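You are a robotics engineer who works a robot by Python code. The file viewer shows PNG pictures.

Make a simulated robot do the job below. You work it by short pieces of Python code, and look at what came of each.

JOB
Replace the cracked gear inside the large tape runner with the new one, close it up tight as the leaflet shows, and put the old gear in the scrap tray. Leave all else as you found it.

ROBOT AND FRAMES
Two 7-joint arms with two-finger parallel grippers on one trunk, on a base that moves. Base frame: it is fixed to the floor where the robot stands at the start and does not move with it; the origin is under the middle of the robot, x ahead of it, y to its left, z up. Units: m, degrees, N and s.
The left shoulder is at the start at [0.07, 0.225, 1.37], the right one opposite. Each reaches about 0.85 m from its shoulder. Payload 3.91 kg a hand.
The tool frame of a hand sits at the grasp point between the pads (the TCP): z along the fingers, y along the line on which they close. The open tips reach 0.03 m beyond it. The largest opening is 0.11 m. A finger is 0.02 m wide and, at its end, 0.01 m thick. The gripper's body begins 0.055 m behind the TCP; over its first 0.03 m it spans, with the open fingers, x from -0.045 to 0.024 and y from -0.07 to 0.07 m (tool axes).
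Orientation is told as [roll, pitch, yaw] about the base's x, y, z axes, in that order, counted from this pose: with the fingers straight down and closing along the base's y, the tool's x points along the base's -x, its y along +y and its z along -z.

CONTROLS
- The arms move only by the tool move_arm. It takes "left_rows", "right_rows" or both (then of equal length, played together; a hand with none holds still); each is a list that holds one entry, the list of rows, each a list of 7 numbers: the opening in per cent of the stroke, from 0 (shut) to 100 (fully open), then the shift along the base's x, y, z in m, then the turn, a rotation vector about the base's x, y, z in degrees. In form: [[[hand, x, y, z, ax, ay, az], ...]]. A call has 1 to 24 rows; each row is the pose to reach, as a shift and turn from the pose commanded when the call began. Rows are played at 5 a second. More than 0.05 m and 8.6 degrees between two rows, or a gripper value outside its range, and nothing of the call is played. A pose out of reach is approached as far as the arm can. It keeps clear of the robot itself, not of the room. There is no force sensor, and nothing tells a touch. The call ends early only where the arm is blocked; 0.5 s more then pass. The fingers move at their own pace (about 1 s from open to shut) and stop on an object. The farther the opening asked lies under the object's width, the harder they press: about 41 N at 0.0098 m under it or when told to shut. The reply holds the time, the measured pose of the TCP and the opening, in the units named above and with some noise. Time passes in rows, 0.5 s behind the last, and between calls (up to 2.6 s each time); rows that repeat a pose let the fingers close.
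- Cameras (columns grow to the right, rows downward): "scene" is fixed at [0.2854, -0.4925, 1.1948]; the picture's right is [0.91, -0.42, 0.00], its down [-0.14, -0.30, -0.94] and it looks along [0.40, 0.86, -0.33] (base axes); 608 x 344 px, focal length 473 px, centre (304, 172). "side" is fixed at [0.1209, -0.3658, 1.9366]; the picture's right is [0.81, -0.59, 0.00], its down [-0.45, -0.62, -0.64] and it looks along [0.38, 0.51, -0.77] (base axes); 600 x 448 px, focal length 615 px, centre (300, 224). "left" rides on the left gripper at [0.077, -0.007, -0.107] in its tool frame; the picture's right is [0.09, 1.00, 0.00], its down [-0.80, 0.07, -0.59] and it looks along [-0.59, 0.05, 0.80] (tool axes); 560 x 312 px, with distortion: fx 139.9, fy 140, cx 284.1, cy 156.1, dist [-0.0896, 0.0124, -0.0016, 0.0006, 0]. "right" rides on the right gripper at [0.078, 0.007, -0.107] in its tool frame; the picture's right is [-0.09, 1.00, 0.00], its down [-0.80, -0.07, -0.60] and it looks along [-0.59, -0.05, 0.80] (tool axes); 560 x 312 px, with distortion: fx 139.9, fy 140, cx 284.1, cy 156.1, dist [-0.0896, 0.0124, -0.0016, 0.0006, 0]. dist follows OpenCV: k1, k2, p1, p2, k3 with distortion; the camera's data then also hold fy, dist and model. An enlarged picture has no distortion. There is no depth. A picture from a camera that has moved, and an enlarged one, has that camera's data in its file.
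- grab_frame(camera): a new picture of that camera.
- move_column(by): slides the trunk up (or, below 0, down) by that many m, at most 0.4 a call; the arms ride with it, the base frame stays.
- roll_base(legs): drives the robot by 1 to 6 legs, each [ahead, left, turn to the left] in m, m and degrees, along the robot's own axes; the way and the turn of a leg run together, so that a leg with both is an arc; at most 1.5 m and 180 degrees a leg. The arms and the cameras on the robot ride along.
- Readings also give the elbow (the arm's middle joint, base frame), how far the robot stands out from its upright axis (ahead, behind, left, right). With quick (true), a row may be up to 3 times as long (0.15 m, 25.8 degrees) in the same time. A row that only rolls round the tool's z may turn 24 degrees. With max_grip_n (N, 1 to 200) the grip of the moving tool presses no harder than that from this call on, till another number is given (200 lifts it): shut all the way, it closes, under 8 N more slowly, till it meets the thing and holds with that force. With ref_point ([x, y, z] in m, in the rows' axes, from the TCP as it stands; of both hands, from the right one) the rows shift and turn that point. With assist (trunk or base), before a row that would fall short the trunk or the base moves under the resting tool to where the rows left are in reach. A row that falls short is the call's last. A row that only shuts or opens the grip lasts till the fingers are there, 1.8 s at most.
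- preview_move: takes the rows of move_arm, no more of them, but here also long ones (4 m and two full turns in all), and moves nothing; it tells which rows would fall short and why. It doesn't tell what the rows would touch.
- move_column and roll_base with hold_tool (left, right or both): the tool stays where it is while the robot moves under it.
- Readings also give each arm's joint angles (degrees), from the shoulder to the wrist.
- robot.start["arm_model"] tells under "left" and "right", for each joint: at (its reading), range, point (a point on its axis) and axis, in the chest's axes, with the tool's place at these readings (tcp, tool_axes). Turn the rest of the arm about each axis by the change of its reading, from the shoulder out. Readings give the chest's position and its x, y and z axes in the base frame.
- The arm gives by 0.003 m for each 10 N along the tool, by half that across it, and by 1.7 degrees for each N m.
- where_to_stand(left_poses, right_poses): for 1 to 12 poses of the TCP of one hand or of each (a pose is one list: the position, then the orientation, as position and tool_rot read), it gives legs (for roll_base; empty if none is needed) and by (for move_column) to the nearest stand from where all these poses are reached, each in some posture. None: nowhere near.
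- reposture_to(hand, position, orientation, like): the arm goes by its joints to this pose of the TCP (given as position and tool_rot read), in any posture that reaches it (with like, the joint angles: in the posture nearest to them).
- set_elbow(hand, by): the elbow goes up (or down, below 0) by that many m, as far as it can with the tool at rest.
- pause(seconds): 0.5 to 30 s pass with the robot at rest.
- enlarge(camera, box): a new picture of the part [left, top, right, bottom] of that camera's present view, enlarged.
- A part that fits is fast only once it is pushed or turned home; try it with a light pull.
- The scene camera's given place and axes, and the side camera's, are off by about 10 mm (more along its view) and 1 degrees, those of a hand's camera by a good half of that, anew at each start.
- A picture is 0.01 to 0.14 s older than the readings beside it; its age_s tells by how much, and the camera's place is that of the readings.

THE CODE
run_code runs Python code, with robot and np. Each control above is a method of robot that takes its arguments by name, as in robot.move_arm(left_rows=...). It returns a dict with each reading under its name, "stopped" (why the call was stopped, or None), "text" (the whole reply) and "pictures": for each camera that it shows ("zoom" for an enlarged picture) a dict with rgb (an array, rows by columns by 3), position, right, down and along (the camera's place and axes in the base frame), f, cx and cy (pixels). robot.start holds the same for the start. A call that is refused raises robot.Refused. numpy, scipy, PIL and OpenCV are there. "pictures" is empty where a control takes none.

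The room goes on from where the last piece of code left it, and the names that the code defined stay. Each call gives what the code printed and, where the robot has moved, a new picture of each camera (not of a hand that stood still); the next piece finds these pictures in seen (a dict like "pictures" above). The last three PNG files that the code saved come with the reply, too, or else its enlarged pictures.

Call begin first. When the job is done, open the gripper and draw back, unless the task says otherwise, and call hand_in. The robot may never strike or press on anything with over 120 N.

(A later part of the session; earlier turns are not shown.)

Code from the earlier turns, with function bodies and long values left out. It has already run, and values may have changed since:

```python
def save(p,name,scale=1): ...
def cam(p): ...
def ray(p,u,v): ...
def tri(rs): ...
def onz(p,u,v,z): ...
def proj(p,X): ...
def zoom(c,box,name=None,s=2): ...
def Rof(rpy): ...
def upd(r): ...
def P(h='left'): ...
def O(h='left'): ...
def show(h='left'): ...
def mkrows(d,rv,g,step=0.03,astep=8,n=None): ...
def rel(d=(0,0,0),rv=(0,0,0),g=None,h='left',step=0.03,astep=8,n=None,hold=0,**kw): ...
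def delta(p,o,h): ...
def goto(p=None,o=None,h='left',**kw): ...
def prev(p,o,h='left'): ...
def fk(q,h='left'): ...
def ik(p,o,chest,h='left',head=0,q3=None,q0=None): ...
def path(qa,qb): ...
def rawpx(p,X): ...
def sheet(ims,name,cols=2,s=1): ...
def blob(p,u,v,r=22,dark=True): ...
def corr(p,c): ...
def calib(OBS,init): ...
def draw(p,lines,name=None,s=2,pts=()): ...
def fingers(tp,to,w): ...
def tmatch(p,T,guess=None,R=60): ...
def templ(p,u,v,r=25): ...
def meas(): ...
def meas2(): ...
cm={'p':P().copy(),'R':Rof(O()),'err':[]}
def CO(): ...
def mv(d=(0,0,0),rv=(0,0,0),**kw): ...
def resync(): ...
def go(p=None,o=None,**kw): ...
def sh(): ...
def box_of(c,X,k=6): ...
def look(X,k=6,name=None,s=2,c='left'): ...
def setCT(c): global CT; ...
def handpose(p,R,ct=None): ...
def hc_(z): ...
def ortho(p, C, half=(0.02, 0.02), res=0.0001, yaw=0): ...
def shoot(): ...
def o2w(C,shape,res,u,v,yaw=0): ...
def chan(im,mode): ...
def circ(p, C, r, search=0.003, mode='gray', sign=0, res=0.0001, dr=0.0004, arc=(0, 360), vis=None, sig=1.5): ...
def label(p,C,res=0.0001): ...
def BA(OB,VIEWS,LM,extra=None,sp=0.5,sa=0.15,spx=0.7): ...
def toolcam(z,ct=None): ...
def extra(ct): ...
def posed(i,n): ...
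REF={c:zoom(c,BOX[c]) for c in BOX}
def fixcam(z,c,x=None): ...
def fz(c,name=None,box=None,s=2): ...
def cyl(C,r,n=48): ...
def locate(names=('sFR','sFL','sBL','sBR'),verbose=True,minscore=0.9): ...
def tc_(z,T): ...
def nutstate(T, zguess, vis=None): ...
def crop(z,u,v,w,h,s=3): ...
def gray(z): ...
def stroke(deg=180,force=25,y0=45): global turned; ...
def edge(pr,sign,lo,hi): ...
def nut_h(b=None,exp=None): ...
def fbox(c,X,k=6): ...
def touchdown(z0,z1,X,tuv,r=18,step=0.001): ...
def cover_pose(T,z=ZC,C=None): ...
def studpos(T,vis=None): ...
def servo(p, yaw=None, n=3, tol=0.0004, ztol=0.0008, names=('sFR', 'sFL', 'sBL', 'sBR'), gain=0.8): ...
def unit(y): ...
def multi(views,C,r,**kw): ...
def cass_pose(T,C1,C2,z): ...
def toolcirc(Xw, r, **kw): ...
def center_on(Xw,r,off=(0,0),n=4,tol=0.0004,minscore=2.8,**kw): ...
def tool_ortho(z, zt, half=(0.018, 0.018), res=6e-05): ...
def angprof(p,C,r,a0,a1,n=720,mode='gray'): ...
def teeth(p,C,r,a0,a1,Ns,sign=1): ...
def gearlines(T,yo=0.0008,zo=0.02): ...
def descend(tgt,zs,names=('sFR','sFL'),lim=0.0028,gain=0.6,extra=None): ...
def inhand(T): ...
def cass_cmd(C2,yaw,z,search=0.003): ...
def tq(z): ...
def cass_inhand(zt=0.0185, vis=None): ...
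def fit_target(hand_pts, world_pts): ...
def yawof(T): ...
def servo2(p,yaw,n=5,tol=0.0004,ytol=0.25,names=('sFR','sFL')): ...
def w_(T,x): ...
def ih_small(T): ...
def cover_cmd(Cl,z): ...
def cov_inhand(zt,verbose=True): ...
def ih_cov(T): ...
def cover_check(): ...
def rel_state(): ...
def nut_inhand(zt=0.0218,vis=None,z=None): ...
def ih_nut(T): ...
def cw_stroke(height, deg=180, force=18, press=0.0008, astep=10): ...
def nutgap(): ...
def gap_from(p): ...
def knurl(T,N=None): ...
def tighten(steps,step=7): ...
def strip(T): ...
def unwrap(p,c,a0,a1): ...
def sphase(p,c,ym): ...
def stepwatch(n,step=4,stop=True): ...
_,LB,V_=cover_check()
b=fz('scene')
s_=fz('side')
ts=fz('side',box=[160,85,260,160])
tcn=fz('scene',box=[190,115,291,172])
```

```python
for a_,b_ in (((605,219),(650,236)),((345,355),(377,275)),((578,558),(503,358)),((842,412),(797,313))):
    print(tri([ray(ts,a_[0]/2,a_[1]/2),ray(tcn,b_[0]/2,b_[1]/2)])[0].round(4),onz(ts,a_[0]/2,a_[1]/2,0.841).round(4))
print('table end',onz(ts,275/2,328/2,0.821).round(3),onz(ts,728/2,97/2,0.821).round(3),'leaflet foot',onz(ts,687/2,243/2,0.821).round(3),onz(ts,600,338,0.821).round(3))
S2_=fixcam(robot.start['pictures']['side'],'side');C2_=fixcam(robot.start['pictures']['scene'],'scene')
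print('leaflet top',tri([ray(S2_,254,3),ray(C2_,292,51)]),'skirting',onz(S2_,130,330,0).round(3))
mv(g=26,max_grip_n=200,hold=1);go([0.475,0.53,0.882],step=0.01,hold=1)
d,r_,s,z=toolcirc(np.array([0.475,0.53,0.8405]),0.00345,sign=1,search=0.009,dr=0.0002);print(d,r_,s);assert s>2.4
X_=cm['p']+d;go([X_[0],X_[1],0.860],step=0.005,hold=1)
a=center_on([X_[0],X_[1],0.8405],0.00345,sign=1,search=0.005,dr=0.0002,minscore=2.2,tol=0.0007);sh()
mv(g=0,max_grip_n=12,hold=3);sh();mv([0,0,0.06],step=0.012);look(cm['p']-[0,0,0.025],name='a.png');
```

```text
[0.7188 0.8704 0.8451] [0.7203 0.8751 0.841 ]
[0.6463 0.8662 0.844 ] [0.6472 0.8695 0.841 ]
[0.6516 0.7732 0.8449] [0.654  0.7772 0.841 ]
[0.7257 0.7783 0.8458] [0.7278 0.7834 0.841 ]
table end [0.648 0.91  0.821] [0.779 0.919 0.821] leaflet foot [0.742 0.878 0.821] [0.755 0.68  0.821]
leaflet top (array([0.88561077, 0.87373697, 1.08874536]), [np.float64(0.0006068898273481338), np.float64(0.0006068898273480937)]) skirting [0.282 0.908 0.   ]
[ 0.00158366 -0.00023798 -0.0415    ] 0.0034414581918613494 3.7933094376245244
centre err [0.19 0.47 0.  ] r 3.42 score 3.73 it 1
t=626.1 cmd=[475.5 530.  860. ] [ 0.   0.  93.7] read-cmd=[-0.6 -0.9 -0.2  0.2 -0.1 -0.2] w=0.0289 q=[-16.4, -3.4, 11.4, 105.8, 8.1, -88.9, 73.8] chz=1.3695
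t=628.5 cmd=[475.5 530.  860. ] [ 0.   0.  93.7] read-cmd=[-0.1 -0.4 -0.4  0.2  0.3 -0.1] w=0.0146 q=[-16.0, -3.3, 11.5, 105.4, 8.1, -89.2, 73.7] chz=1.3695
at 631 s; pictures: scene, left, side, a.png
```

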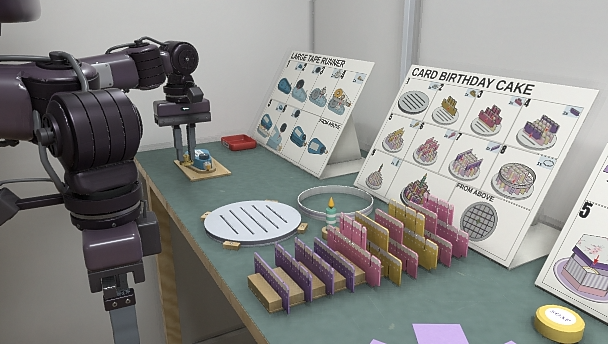

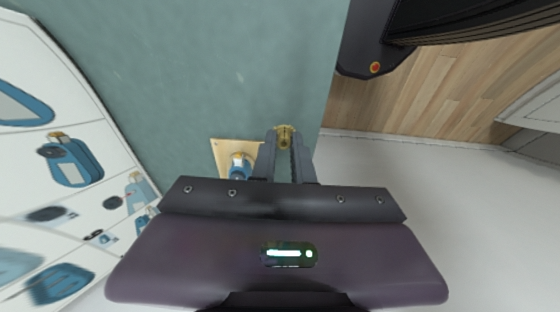

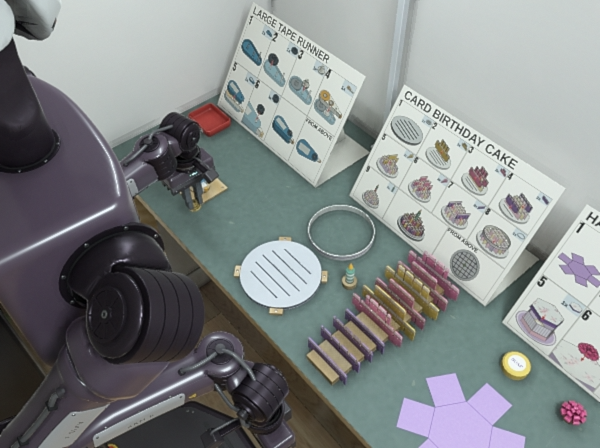

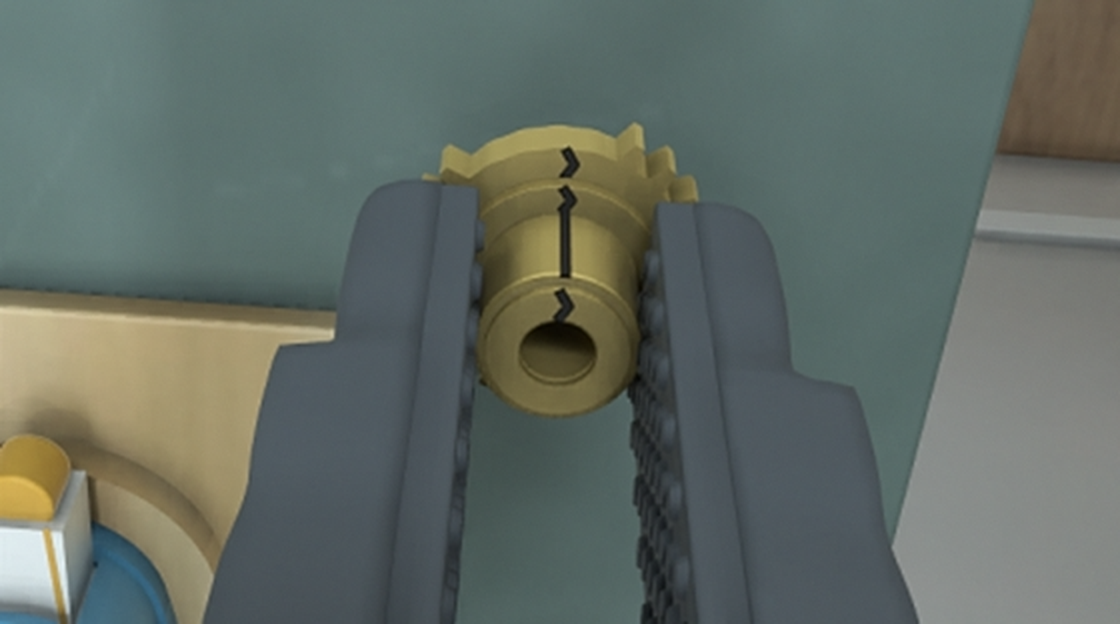

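```python
mv([0,0,0.03])
r=upd(robot.roll_base(legs=[[0.05,0.11,0]]));show();print(r['robot x, y, heading'],r['stopped']);resync()
prev([0.684,0.812,0.92],[0,0,93.7]);prev([0.684,0.812,0.862],[0,0,93.7])
```

```text
t=632.9 left p=[0.5251, 0.6392, 0.9491] o=[0.3, -0.1, 93.7] w=0.0146 q=[-15.7, -0.4, 10.1, 119.0, 9.3, -103.7, 74.9] el=[0.1785, 0.5689, 1.0753] out=[0.414, 0.265, 0.345, 0.327] ch=[0.1716, 0.3435, 1.3701] stop=None
[0.1698, 0.3366, -0.2] None
every row is in reach
every row is in reach
at 633 s; pictures: scene, right, left, side
```

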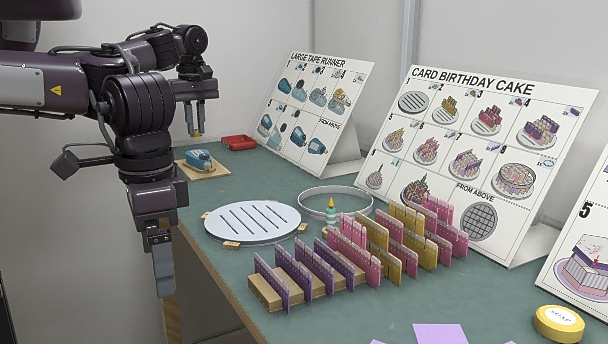

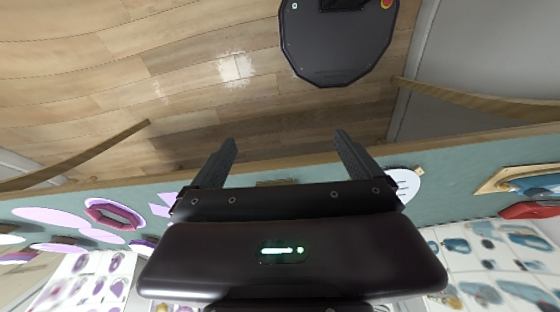

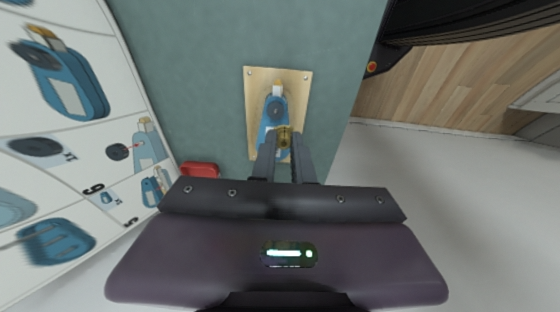

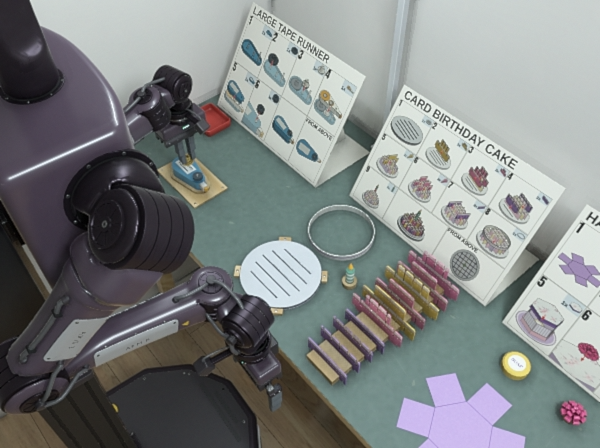

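```python
go([0.66,0.77,0.93],93.7,step=0.02);show()
go([0.684,0.810,0.905],93.7,step=0.01,hold=1);show()
a=look(np.array([0.686,0.82,0.84]),k=3);
rim=[np.array(x) for x in ([0.7188,0.8704,0.845],[0.6463,0.8662,0.845],[0.6516,0.7732,0.845],[0.7257,0.7783,0.845],[0.7188,0.8704,0.845])]
draw(hc_(a),[rim],'a.png');fz('scene','b.png',[170,40,330,180]);fz('side','c.png',[140,20,300,150]);
```

```text
t=635.9 left p=[0.6577, 0.7671, 0.9285] o=[-0.2, 0.0, 93.6] w=0.0146 q=[14.6, 7.5, 22.9, 82.0, 6.9, -98.1, 63.0] el=[0.3321, 0.6143, 1.0906] out=[0.547, 0.265, 0.477, 0.328] ch=[0.1708, 0.3434, 1.3694] stop=None
t=637.5 left p=[0.6851, 0.808, 0.9067] o=[-0.1, 0.0, 93.6] w=0.0146 q=[22.1, 11.3, 25.4, 67.3, 5.5, -91.7, 60.6] el=[0.3686, 0.6346, 1.1067] out=[0.572, 0.265, 0.518, 0.328] ch=[0.171, 0.3437, 1.3694] stop=None
at 638 s; pictures: scene, left, side, a.png, b.png, c.png
```

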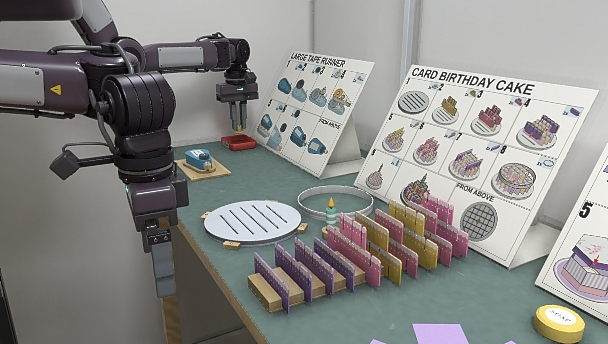

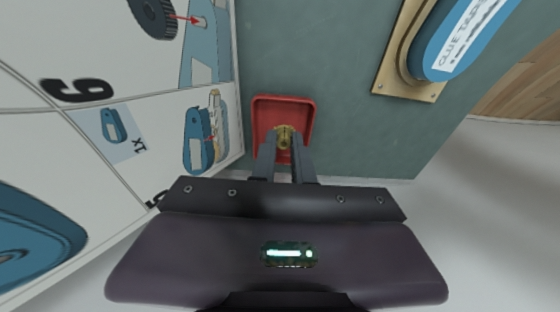

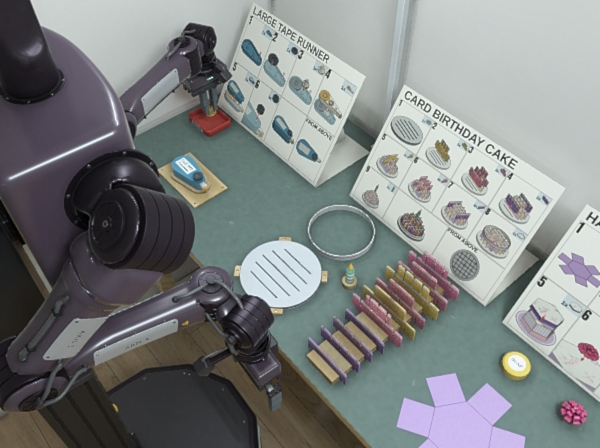

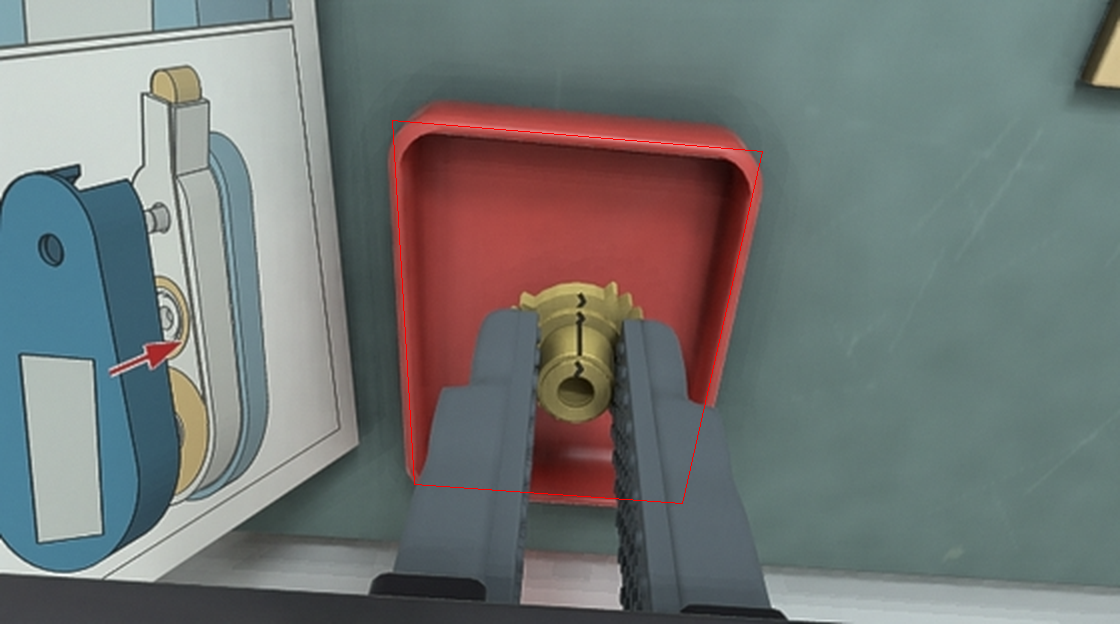

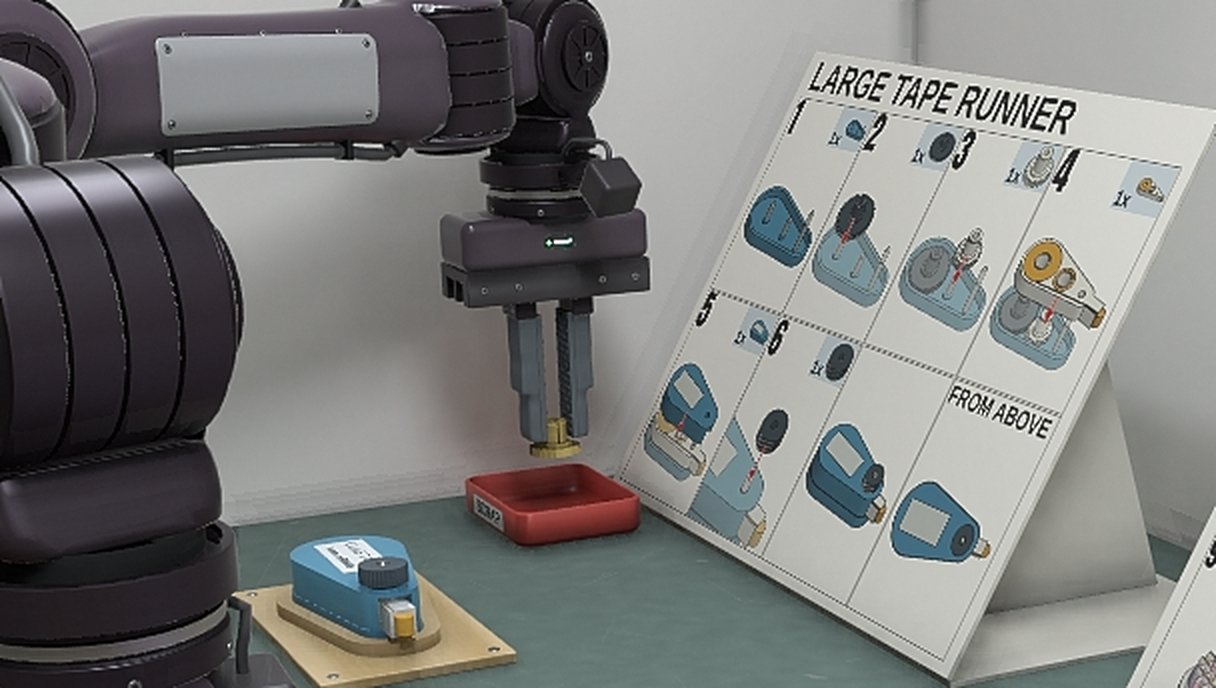

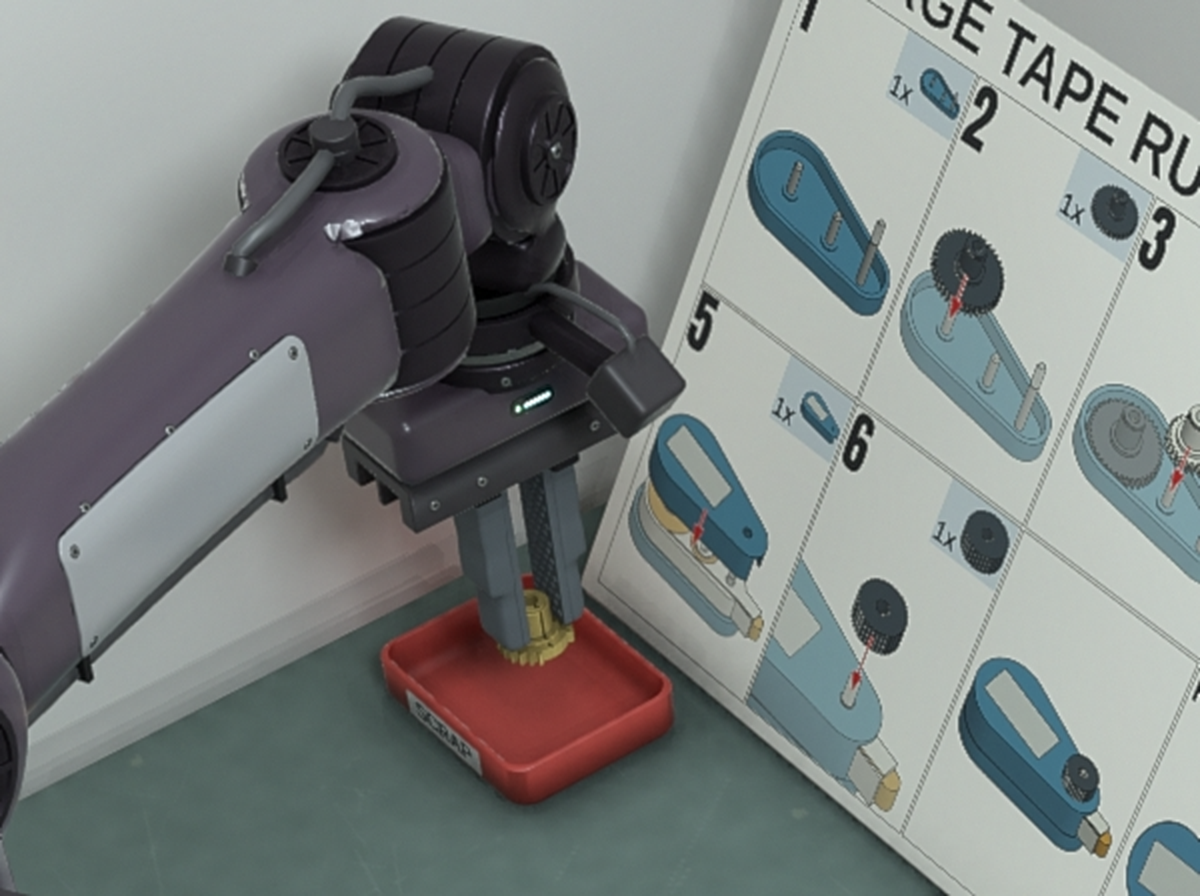

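```python
go([0.685,0.813,0.872],step=0.006,hold=1)
b=touchdown(0.867,0.861,cm['p']-[0,0,0.02],lambda p:p+[-0.018,0,-0.012],r=16);save(b,'a.png',2);sh();look(cm['p']-[0,0,0.03],name='b.png');
```

```text
[(0.867, 171), (np.float64(0.866), 171.1), (np.float64(0.865), 171.4), (np.float64(0.864), 171.3), (np.float64(0.863), 171.3), (np.float64(0.862), 171.2), (np.float64(0.861), 171.2)]
t=643.1 cmd=[685. 813. 861.] [ 0.   0.  93.7] read-cmd=[-0.9 -1.5  2.6  0.1 -0.2 -0.1] w=0.0146 q=[23.5, 11.7, 26.1, 58.4, 5.3, -84.1, 60.0] chz=1.3698
at 643 s; pictures: scene, left, side, a.png, b.png
```

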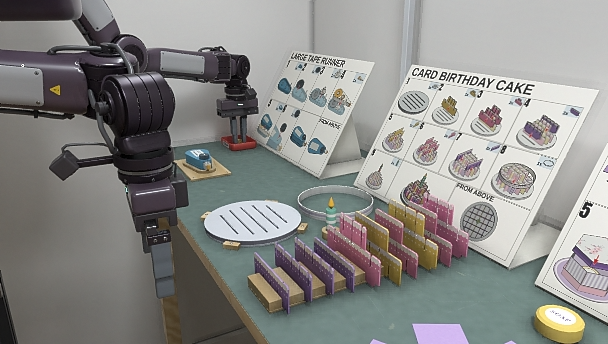

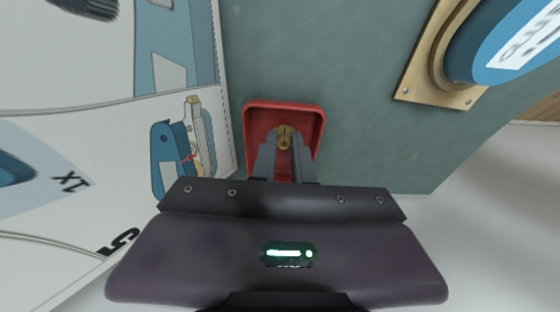

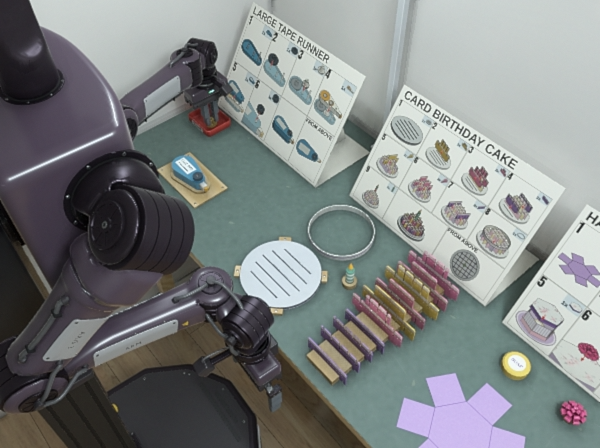

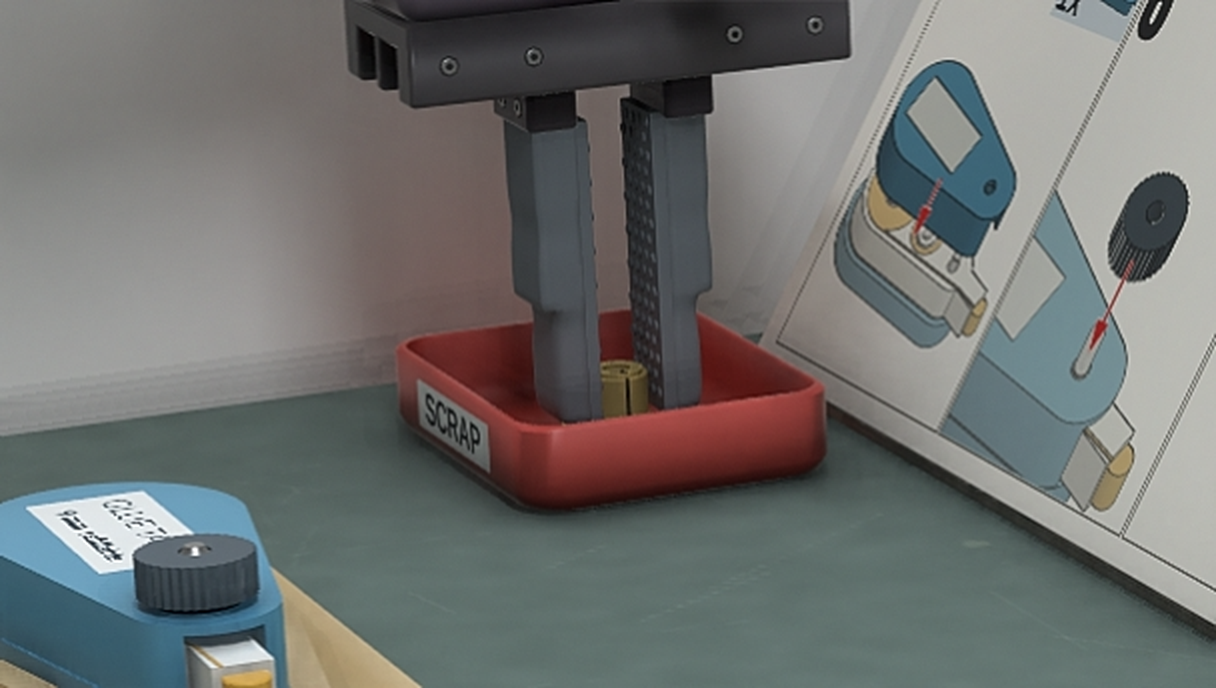

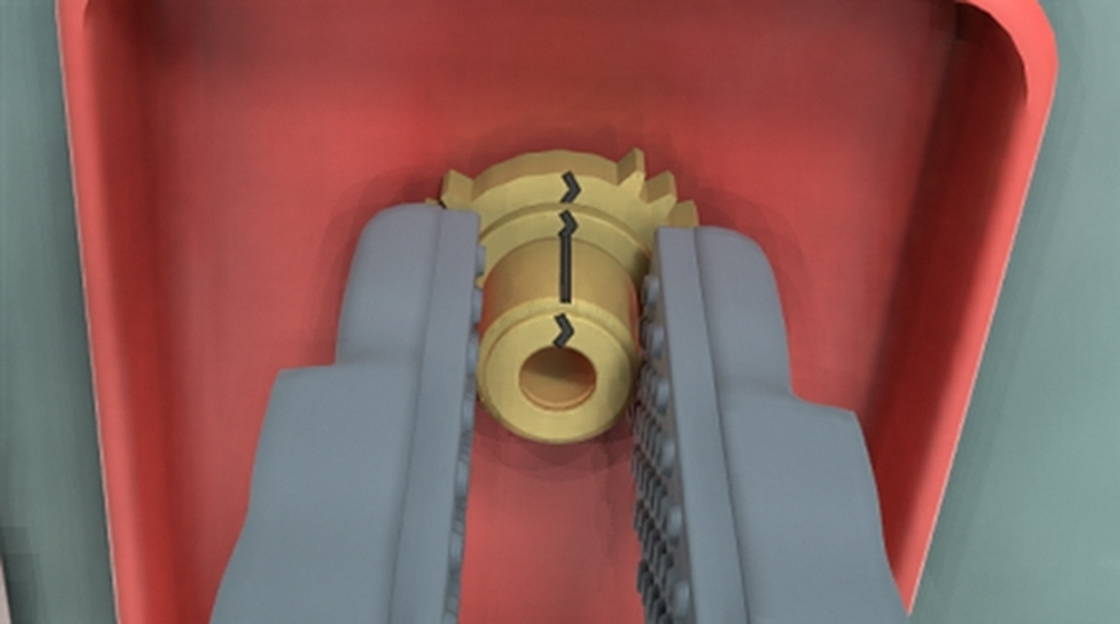

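```python
mv([0,0,0.0015]);mv(g=22,hold=2);sh();mv([0,0,0.06],step=0.008);a=look(np.array([0.686,0.815,0.835]),k=4)
go([0.62,0.72,0.97],step=0.02);go([0.53,0.58,0.99],g=100,max_grip_n=200,hold=2)
r=upd(robot.roll_base(legs=[[-0.12,-0.11,0]]));show();print(r['stopped'])
s_=fz('side',box=[145,95,265,215]);b=fz('scene',box=[160,120,275,185]);sheet([a,b,s_],'a.png')
for c in('scene','side'):
    n=robot.grab_frame(camera=c)['pictures'][c];sheet([robot.start['pictures'][c],n],c+'_cmp.png',s=1.4)
```

```text
t=644.6 cmd=[685.  813.  862.5] [ 0.   0.  93.7] read-cmd=[ 0.9 -1.  -0.5  0.  -0.1 -0.1] w=0.0241 q=[23.5, 11.7, 26.2, 58.1, 5.3, -84.0, 60.0] chz=1.3697
t=652.9 left p=[0.4146, 0.4718, 0.9909] o=[0.1, 0.0, 93.6] w=0.1099 q=[-13.6, 3.8, -1.2, 124.1, 9.8, -110.6, 86.6] el=[0.0711, 0.4822, 1.0729] out=[0.434, 0.265, 0.294, 0.329] ch=[0.0528, 0.2354, 1.3701] stop=None
None
at 653 s; pictures: scene, right, left, side, a.png, scene_cmp.png, side_cmp.png
```

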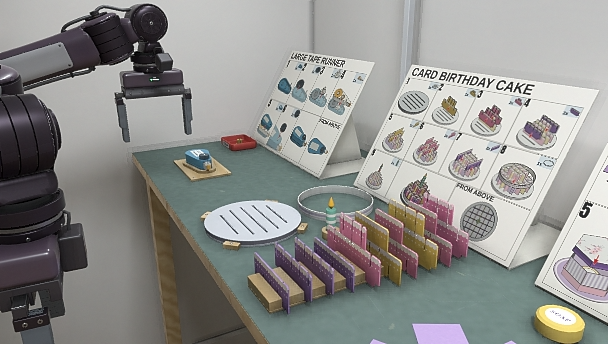

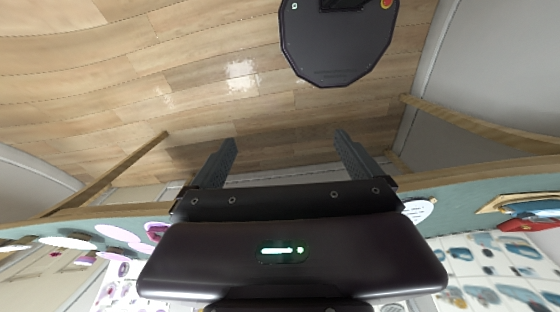

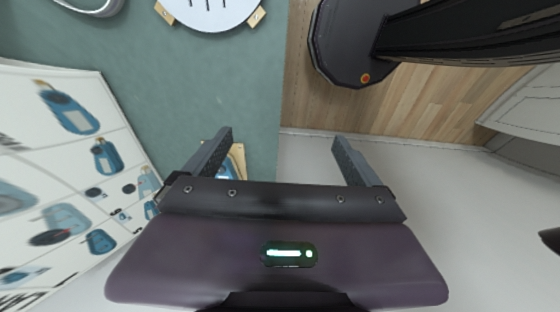

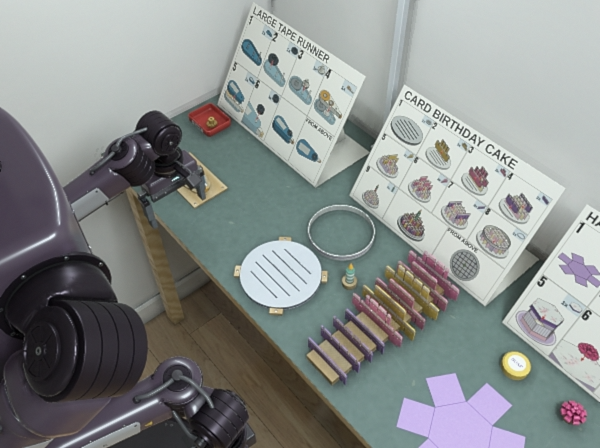

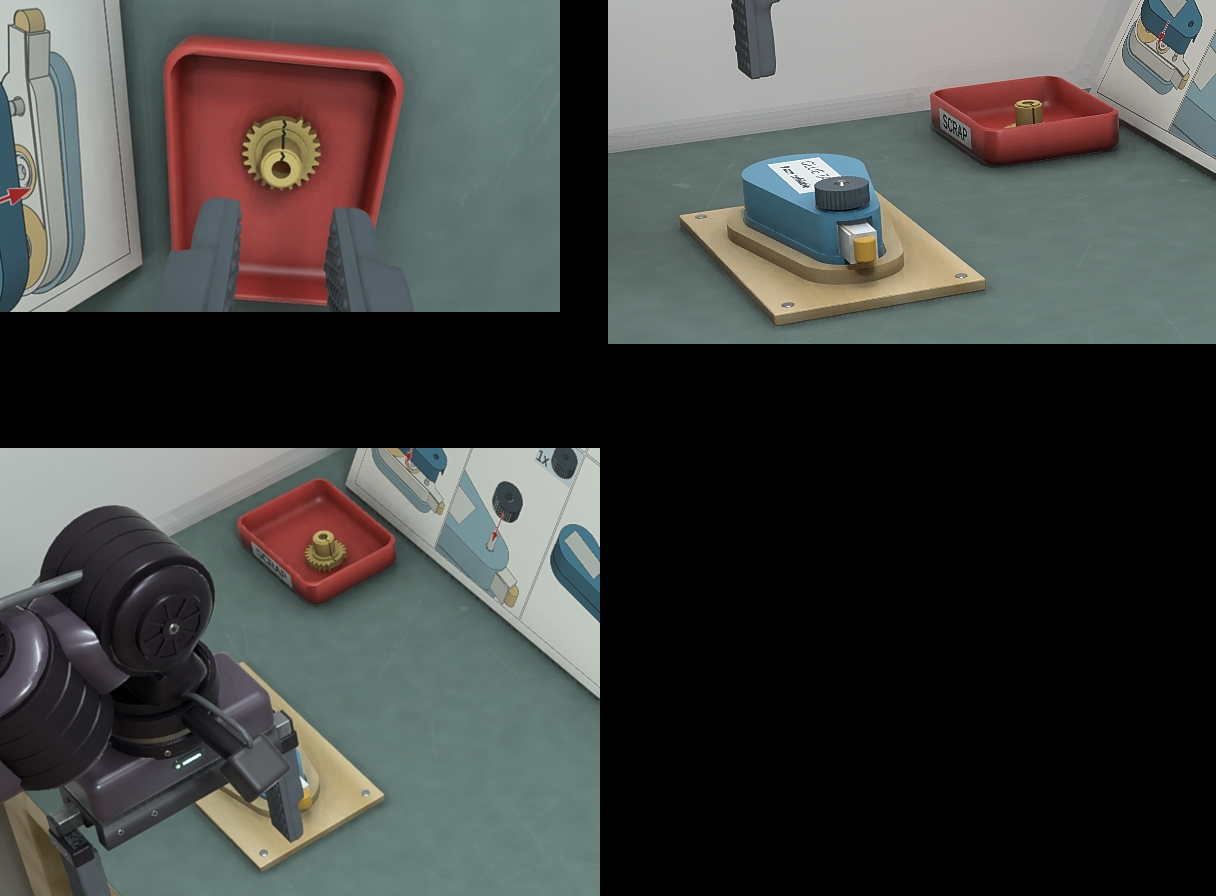

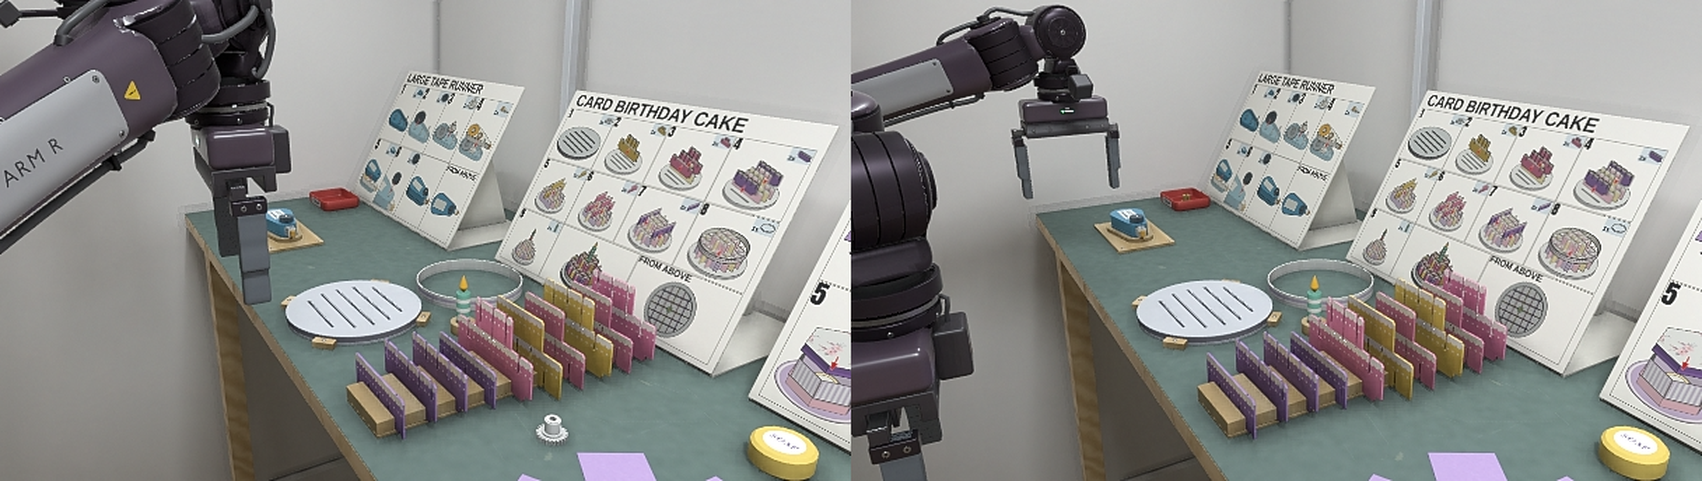

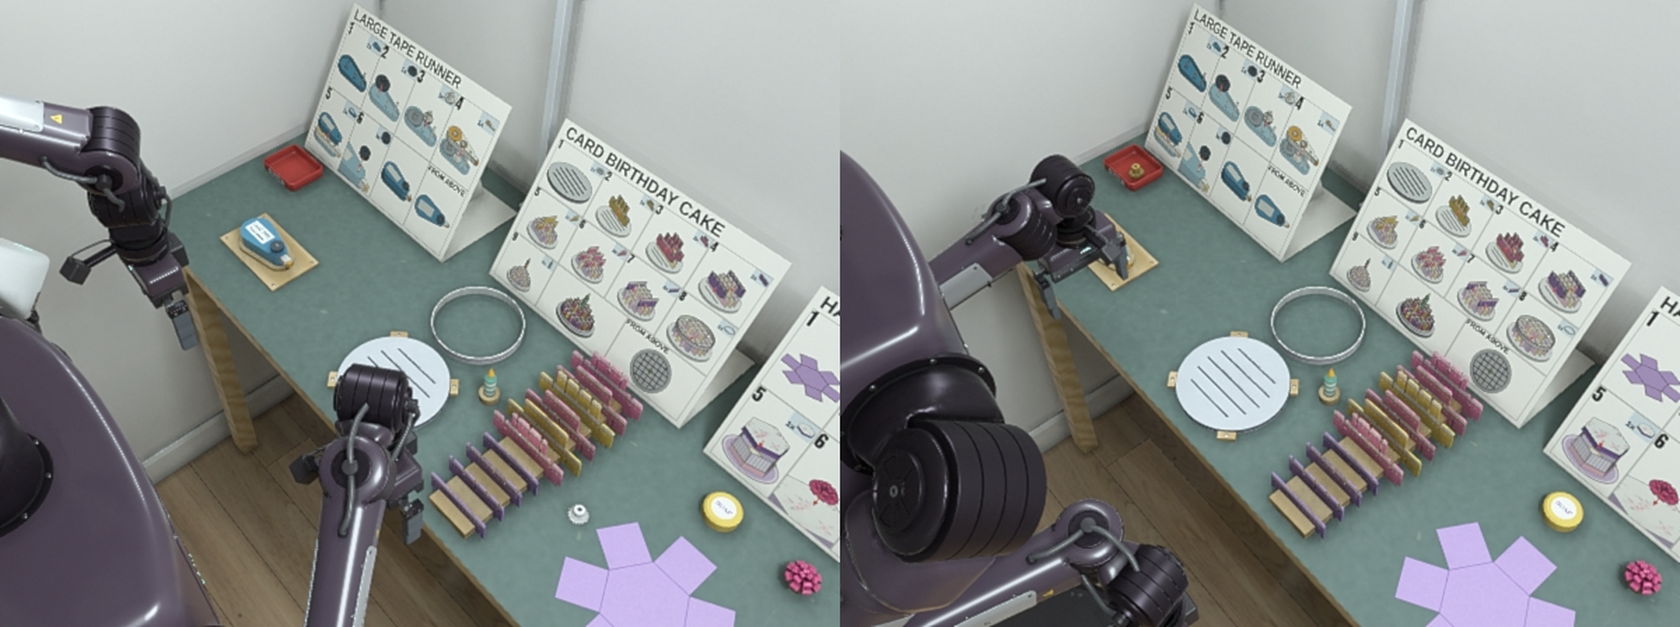

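Request:
hand_in()

```text
Handed in.
```

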